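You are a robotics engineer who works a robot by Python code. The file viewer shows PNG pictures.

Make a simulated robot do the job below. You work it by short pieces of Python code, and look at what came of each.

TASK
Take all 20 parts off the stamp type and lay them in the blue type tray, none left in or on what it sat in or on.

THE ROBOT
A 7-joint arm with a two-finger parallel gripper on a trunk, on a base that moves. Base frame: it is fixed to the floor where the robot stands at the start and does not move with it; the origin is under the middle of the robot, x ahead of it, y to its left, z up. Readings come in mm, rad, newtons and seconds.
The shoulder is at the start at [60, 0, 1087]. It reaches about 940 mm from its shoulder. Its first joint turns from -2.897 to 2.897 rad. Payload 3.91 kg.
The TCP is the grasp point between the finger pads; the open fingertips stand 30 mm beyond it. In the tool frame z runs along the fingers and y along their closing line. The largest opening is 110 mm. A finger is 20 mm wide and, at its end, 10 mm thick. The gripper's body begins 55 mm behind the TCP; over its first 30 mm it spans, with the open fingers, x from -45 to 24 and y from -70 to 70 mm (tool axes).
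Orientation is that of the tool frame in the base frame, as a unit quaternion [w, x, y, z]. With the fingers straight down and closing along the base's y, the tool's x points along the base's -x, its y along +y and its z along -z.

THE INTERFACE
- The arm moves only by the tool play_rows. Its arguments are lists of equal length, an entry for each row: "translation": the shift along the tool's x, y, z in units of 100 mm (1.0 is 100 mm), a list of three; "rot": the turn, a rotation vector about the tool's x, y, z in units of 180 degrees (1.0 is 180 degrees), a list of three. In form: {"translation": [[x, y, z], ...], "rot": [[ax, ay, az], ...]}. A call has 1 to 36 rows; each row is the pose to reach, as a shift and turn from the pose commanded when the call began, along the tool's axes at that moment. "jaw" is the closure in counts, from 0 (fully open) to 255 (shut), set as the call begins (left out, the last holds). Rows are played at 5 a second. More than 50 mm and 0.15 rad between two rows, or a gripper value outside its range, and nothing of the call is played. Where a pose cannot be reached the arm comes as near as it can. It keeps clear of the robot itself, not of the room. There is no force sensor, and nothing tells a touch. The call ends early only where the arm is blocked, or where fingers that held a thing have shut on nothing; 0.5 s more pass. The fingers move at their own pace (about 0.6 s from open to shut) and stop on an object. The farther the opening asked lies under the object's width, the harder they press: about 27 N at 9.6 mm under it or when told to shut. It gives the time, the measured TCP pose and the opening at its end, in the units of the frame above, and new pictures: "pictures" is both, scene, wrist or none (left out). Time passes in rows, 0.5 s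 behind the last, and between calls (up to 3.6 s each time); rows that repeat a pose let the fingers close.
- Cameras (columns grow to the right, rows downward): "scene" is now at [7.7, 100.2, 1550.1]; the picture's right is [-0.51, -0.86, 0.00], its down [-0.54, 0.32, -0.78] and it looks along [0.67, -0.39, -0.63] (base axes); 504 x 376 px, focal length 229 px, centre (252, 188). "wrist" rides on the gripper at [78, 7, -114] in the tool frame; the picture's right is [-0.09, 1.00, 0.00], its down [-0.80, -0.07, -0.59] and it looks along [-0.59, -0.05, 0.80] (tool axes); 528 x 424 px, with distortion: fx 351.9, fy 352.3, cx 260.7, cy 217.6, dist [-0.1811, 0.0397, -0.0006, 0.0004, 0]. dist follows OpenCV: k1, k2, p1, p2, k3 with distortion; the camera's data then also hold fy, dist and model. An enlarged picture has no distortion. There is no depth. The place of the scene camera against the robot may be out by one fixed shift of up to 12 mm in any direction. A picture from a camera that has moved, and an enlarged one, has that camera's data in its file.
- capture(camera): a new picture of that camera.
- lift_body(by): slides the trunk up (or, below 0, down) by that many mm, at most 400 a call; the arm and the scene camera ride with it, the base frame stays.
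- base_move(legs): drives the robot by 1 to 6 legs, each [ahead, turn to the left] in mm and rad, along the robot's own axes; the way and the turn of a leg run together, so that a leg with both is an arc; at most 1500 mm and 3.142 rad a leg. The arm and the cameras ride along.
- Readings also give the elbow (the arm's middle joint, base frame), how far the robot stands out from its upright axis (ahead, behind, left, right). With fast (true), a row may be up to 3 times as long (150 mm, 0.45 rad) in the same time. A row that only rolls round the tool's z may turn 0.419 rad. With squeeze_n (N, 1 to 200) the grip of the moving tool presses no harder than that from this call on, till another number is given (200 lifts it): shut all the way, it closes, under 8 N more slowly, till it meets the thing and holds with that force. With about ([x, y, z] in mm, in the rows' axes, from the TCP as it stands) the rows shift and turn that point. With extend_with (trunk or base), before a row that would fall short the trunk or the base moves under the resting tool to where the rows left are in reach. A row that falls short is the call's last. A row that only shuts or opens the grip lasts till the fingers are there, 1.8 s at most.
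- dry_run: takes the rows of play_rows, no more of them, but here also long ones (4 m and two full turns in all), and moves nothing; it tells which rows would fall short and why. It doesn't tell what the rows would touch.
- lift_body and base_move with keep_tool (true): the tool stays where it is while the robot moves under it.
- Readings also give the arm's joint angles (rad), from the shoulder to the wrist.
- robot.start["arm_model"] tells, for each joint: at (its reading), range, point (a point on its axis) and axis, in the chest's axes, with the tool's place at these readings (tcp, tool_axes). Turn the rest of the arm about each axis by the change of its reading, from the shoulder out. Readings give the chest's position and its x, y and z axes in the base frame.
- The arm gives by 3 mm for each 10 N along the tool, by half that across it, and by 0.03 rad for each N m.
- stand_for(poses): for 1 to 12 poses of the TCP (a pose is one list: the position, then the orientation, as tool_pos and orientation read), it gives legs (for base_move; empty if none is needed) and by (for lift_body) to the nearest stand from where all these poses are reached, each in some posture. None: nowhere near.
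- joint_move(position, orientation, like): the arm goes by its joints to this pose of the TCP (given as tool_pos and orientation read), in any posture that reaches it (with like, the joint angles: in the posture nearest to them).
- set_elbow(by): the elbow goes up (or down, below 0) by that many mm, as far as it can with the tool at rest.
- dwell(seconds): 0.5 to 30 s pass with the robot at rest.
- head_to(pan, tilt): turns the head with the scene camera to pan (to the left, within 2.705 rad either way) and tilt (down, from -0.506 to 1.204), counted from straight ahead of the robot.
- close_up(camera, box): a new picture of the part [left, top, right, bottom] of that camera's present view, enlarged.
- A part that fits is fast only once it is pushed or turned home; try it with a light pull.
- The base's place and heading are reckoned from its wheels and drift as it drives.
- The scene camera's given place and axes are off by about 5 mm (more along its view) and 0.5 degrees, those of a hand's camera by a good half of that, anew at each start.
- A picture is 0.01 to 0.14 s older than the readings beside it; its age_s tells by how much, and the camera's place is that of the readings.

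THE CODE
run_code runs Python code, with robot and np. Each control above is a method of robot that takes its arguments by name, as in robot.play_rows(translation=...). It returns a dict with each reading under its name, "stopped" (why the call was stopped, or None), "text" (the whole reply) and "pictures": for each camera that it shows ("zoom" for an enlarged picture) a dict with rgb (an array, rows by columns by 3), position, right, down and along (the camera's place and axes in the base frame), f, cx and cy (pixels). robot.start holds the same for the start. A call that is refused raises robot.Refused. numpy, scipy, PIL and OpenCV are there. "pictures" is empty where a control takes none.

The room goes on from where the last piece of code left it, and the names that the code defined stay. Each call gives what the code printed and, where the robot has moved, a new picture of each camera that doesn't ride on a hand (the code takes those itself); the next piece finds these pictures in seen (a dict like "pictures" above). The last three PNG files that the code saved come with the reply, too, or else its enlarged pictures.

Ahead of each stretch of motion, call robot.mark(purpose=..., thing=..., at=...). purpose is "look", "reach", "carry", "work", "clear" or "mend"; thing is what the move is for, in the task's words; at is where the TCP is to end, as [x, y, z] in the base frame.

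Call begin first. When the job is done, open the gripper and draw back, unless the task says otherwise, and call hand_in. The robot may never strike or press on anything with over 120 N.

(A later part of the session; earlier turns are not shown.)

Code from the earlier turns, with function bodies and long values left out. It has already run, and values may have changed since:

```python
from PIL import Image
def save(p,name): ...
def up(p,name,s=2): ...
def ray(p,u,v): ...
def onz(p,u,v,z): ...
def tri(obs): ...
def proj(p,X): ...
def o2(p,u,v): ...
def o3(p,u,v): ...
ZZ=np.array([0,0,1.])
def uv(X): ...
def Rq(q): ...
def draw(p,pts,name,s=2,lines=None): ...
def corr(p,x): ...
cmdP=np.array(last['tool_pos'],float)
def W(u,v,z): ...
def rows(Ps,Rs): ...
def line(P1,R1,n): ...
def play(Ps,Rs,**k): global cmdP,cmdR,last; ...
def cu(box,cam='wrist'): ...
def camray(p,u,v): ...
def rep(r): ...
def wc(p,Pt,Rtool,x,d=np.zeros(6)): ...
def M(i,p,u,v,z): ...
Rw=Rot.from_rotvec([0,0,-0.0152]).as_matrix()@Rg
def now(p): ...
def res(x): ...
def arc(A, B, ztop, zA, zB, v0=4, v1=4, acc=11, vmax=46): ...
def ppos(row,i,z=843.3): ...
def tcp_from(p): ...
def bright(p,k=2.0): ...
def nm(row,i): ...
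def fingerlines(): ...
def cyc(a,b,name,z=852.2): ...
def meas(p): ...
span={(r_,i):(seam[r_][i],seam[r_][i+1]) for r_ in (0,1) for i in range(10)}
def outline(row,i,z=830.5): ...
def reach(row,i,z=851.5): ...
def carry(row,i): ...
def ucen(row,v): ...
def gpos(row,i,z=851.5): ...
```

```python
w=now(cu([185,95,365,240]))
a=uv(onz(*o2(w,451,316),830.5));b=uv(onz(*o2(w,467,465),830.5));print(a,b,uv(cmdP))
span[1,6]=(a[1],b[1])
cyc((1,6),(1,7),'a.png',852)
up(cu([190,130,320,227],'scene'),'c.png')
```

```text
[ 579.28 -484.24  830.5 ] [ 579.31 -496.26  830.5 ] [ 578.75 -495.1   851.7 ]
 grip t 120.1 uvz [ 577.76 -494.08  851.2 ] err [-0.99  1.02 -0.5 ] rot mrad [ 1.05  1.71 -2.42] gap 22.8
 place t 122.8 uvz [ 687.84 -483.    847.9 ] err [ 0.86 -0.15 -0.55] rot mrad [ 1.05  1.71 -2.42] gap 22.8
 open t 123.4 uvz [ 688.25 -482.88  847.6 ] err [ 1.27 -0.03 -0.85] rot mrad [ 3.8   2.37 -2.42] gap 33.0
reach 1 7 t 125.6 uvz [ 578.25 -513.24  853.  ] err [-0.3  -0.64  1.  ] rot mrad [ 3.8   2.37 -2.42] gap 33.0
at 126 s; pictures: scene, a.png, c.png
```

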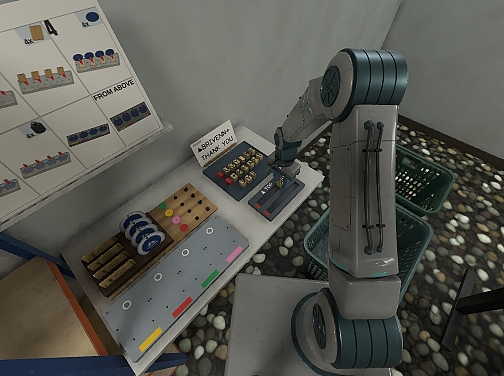

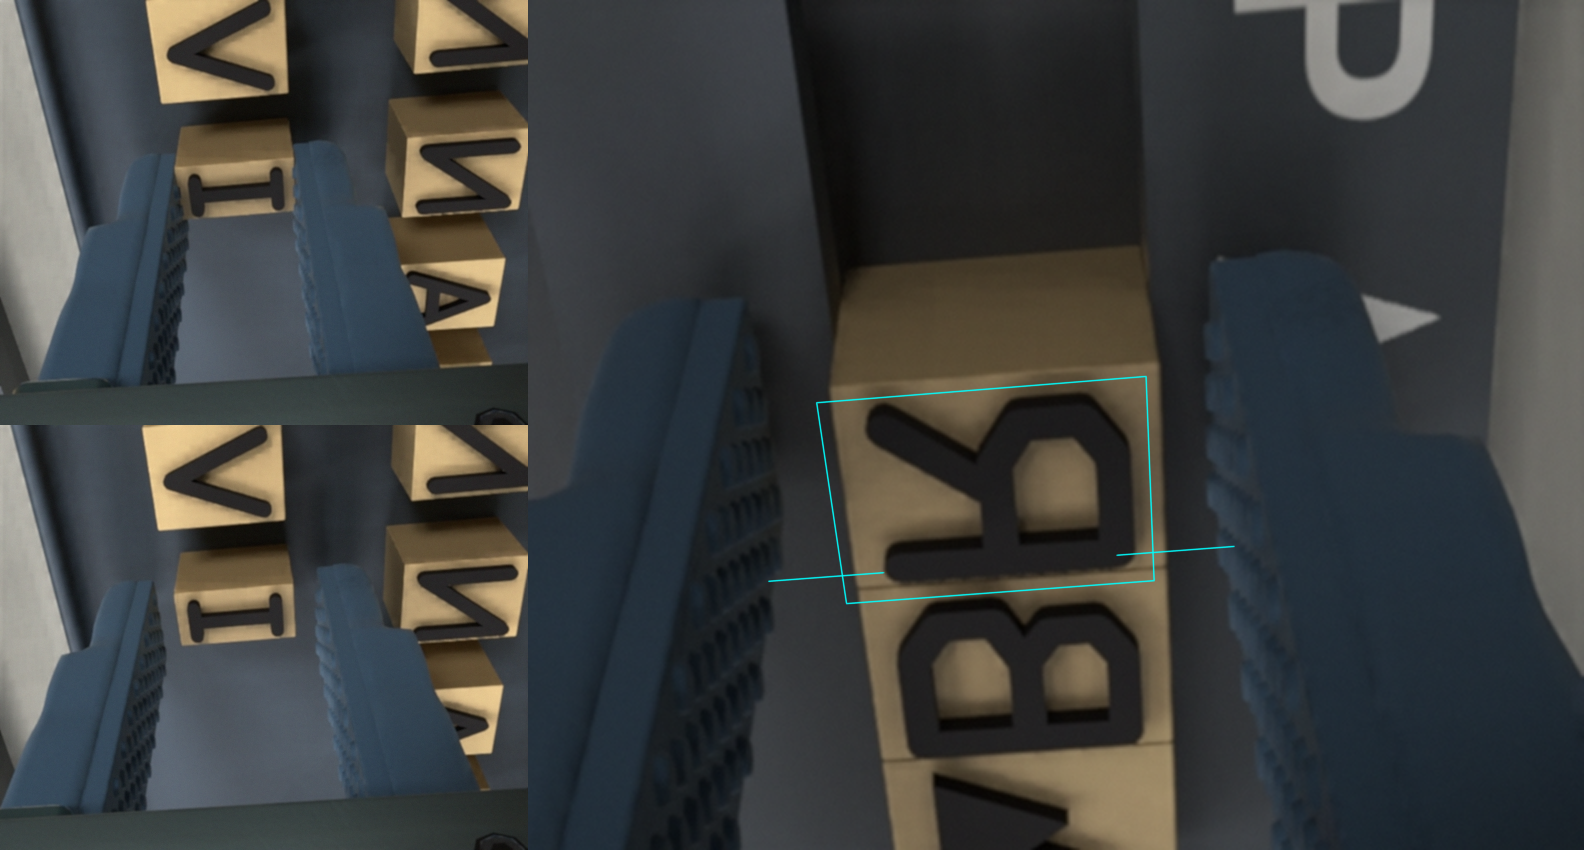

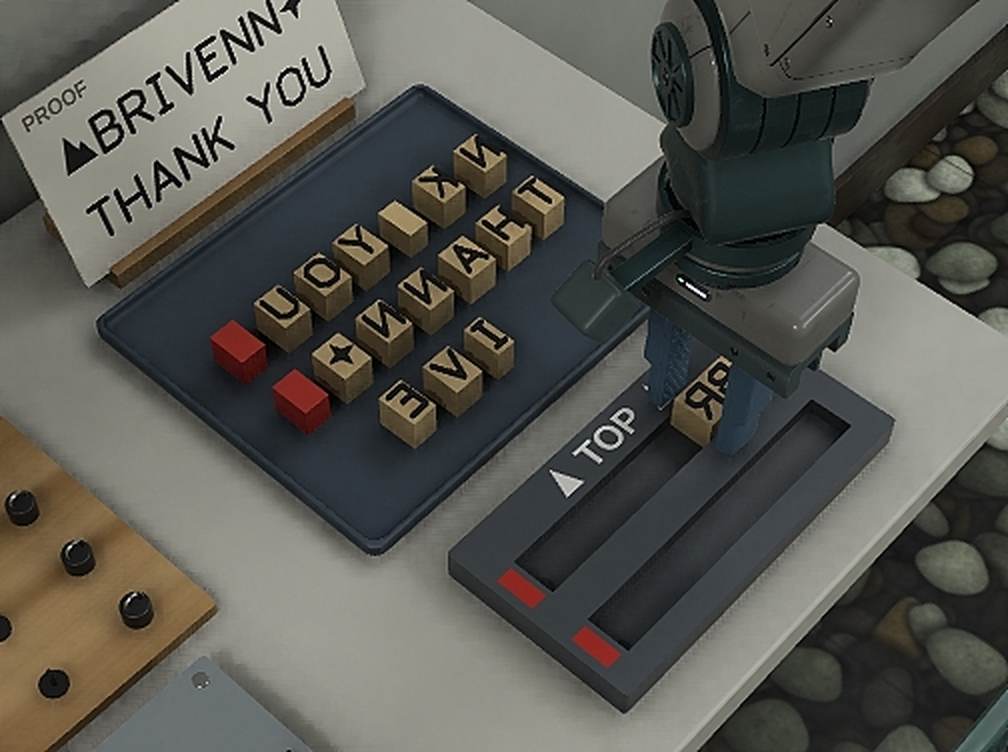

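```python
span[1,8]=tuple(np.array(span[1,8])+0.8)
cyc((1,7),(1,8),'a.png',852)
```

```text
grip t 126.2 uvz [ 578.49 -512.8   852.9 ] err [-0.07 -0.2   0.9 ] rot mrad [ 1.05  1.71 -2.42] gap 23.1
 place t 128.8 uvz [ 686.64 -503.64  848.4 ] err [-0.1   0.61 -1.05] rot mrad [ 3.8   2.37 -2.42] gap 23.1
 open t 129.3 uvz [ 686.73 -503.69  848.4 ] err [-0.01  0.56 -1.05] rot mrad [ 3.8   2.37 -2.42] gap 32.8
reach 1 8 t 131.4 uvz [ 578.73 -529.44  852.5 ] err [ 0.34 -0.79  0.5 ] rot mrad [ 3.8   2.37 -2.42] gap 32.8
at 131 s; pictures: scene, a.png
```

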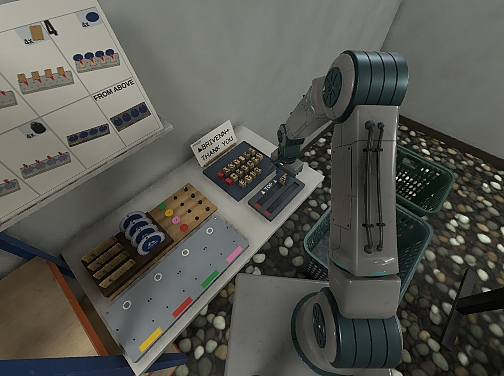

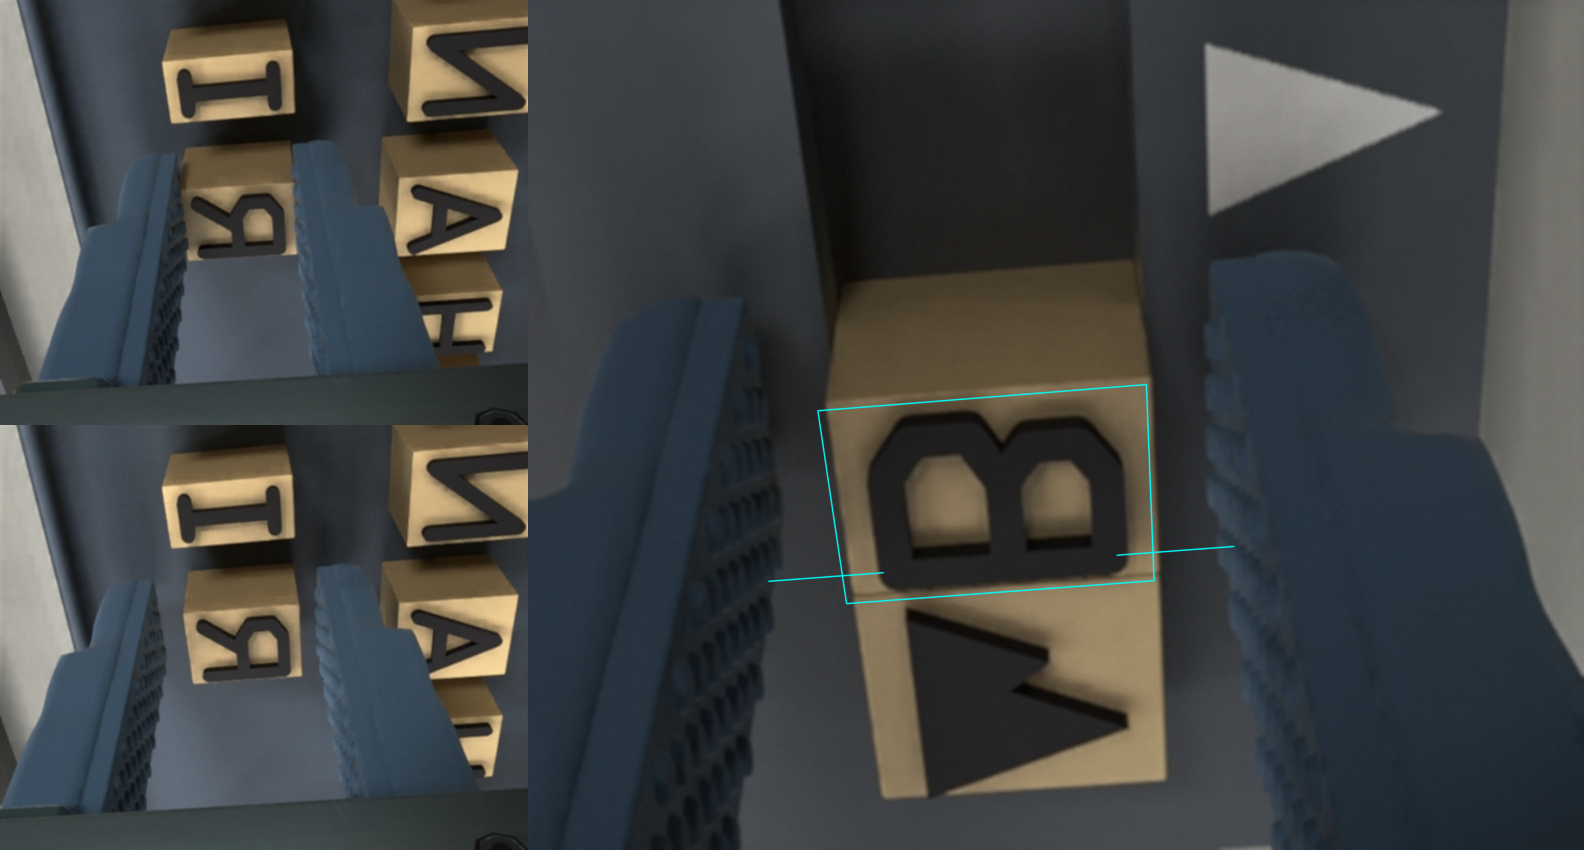

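```python
span[1,9]=(-540.9,-561.7)
cyc((1,8),(1,9),'a.png',852)
```

```text
grip t 132.0 uvz [ 578.5  -529.44  852.5 ] err [ 0.12 -0.79  0.5 ] rot mrad [ 3.8   2.37 -2.42] gap 22.9
 place t 134.7 uvz [ 686.29 -534.23  849.3 ] err [-0.14 -0.31  0.05] rot mrad [ 3.8   2.37 -2.42] gap 22.9
 open t 135.3 uvz [ 686.6  -534.28  849.1 ] err [ 0.18 -0.36 -0.15] rot mrad [ 3.8   2.37 -2.42] gap 32.8
reach 1 9 t 137.4 uvz [ 578.08 -551.39  851.4 ] err [-0.06 -0.09 -0.6 ] rot mrad [ 4.84  4.07 -2.42] gap 32.8
at 137 s; pictures: scene, a.png
```

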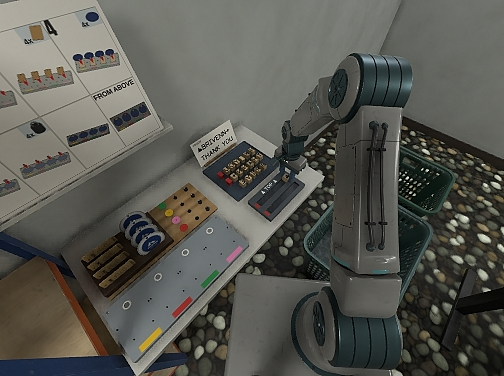

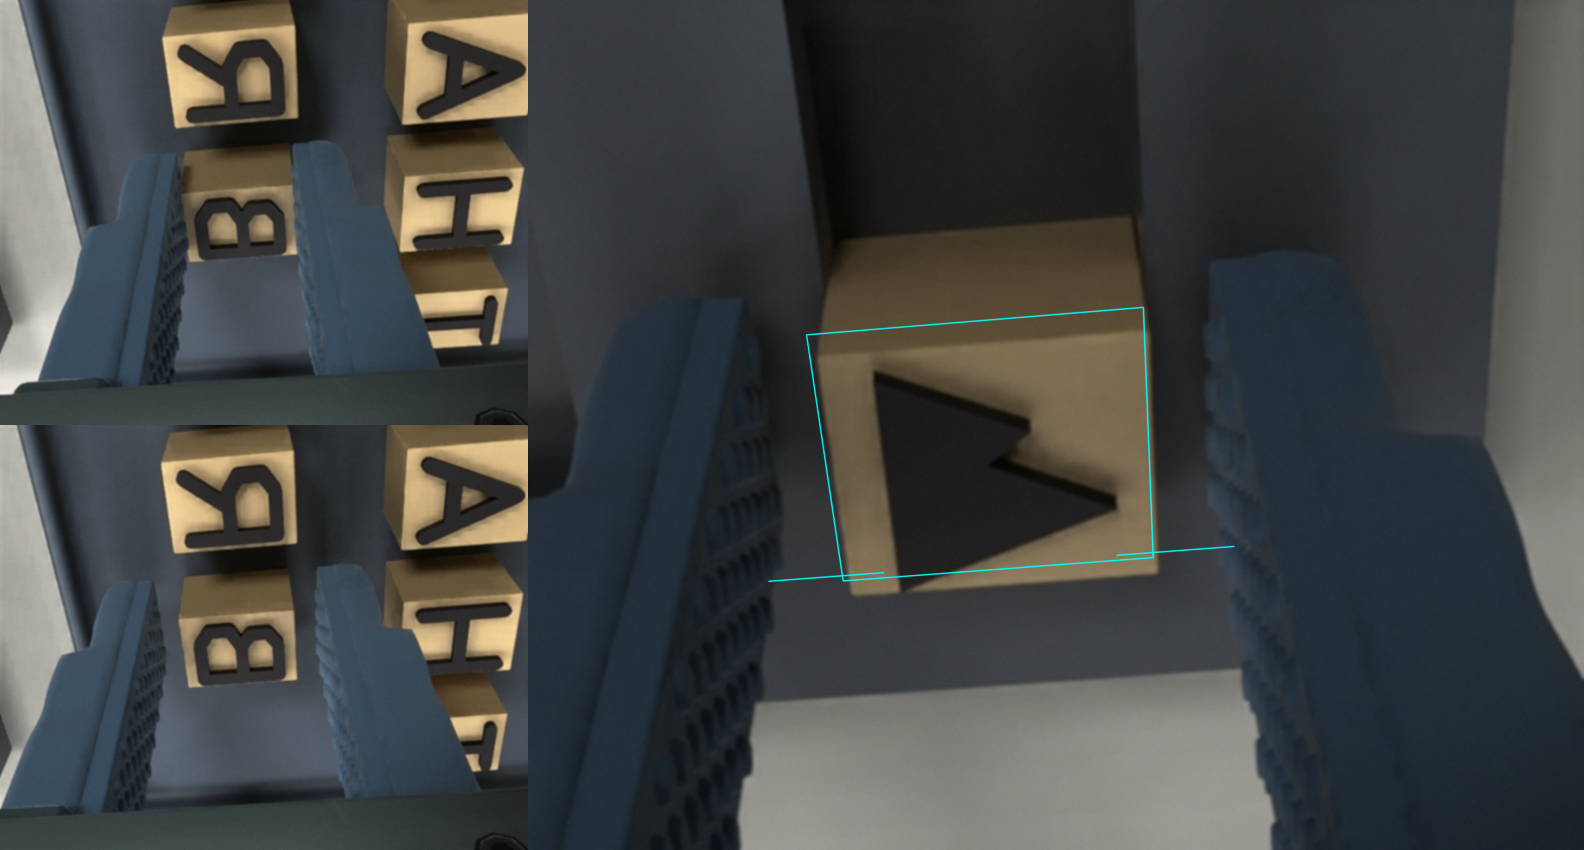

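```python
span[1,9]=(-542.2,-563)
Image.fromarray(carry(1,9)).save('a.png')
E=W(520,-600,1030)
robot.mark(purpose='clear',thing='blue type tray',at=E.round(1).tolist())
p=cmdP.copy();rep(play([p+ZZ*h for h in (7,24,50)],[Rw]*3))
rep(play(*line(E,Rw,7),jaw=0))
up(cu([190,130,320,227],'scene'),'b.png',3)
up(cu([60,150,260,376],'scene'),'c.png',2)
```

```text
grip t 138.0 uvz [ 578.22 -551.35  851.5 ] err [ 0.08 -0.05 -0.5 ] rot mrad [ 3.8   2.37 -2.42] gap 23.2
 place t 140.5 uvz [ 684.79 -565.69  849.1 ] err [-1.28  1.01  0.35] rot mrad [ 3.8   2.37 -2.42] gap 23.2
 open t 141.1 uvz [ 686.33 -565.14  848.4 ] err [ 0.26  1.56 -0.35] rot mrad [ 3.8   2.37 -2.42] gap 32.5
t 142.4 uvz [ 686.16 -566.75  896.9 ] err [ 0.09 -0.05 -1.85] rot mrad [ 3.8   2.37 -2.42] gap 32.5
t 144.1 uvz [ 518.58 -599.66 1030.2 ] err [-1.42  0.34  0.2 ] rot mrad [ 2.75  0.66 -2.42] gap 110.2
at 144 s; pictures: scene, a.png, b.png, c.png
```

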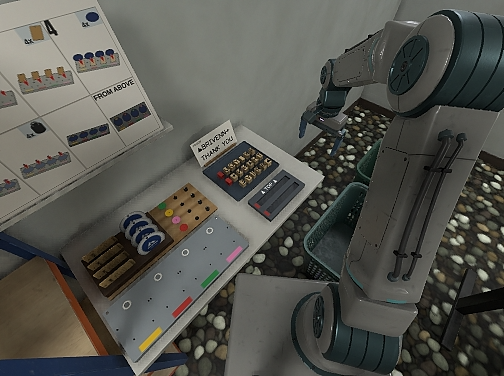

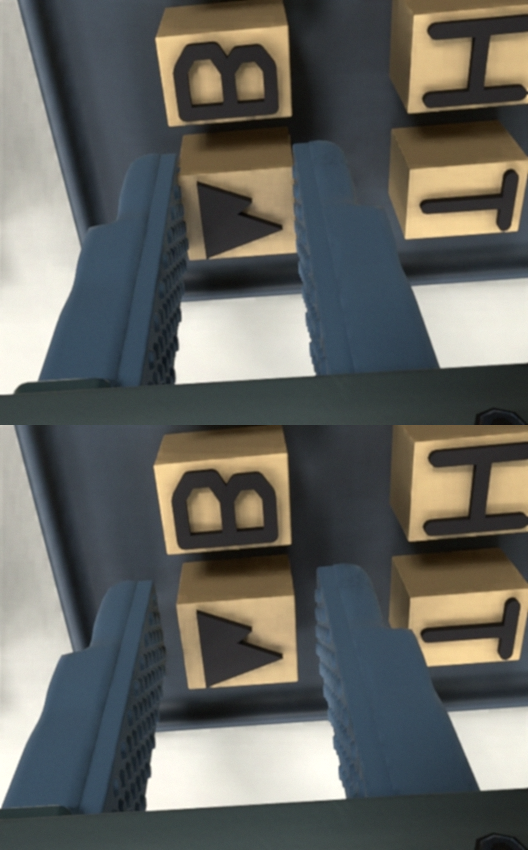

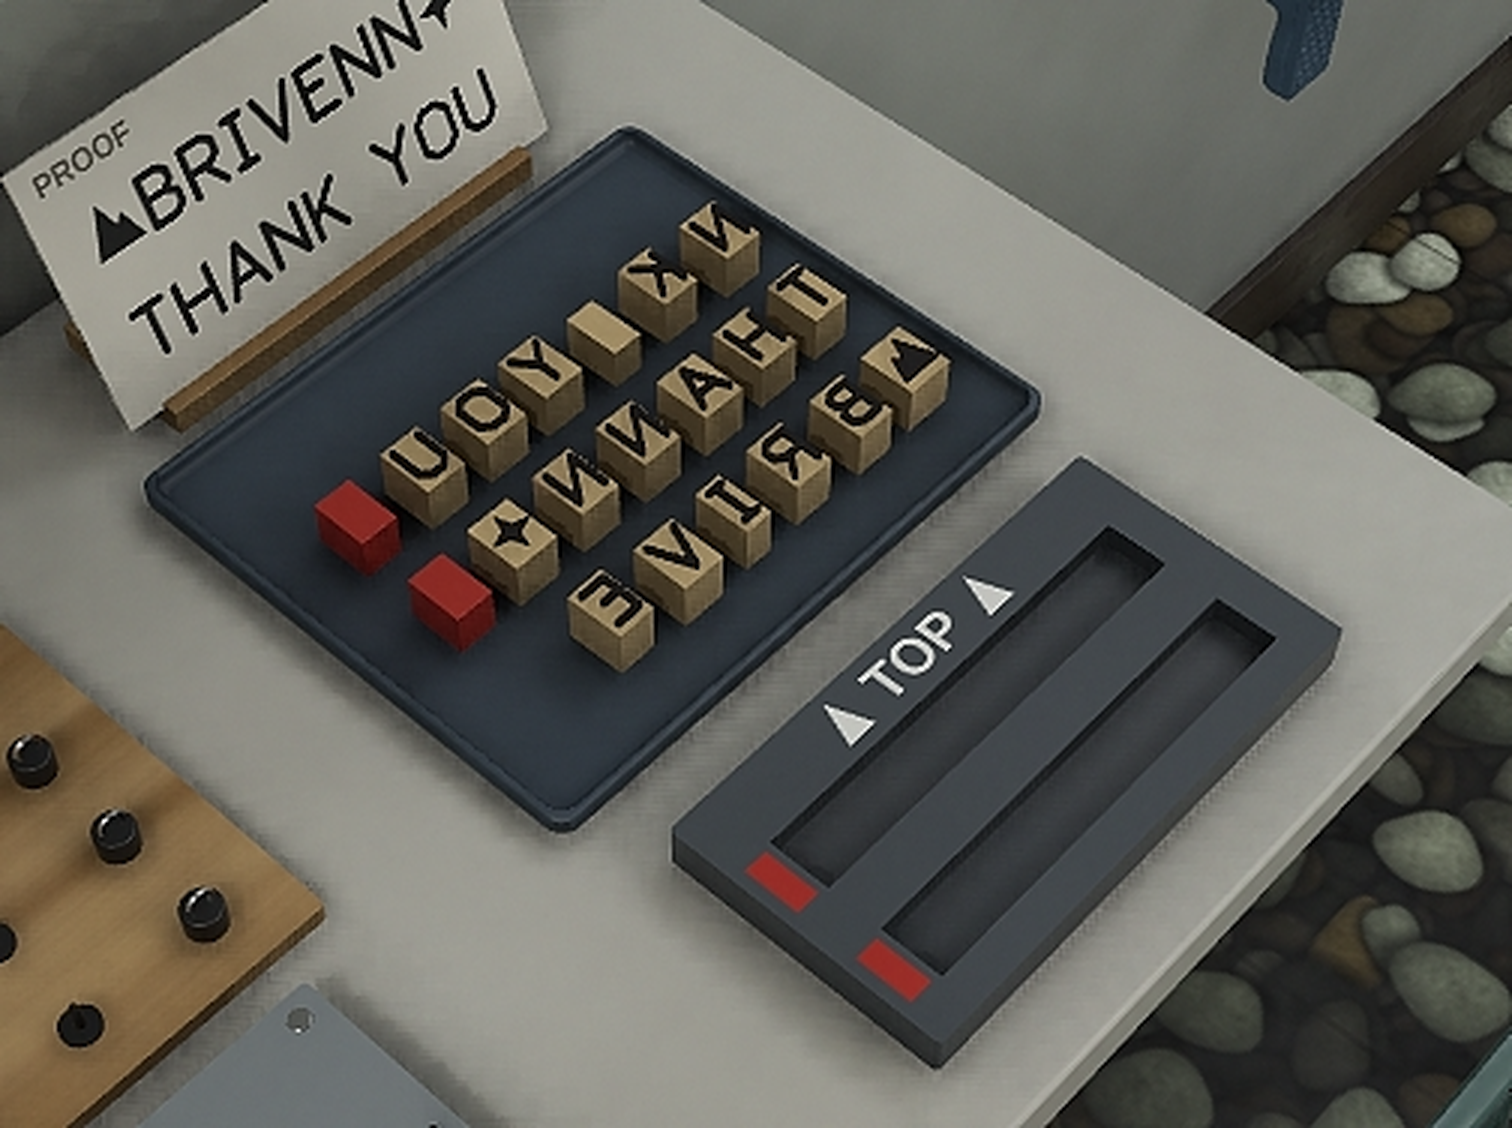

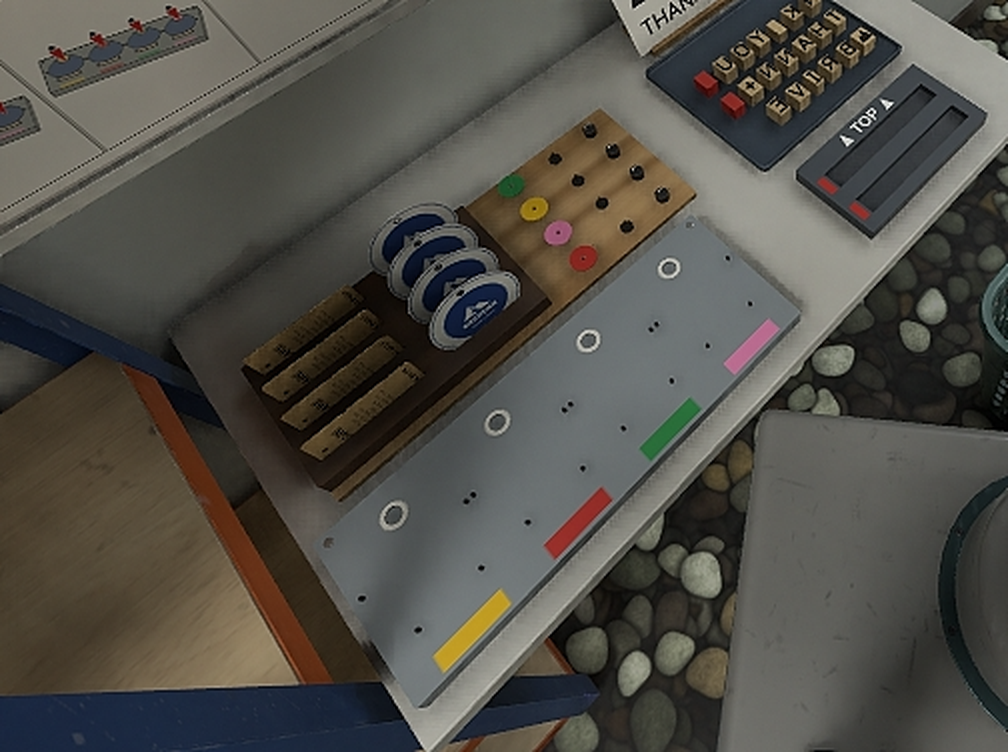

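Request:
hand_in()

```text
Handed in.
```

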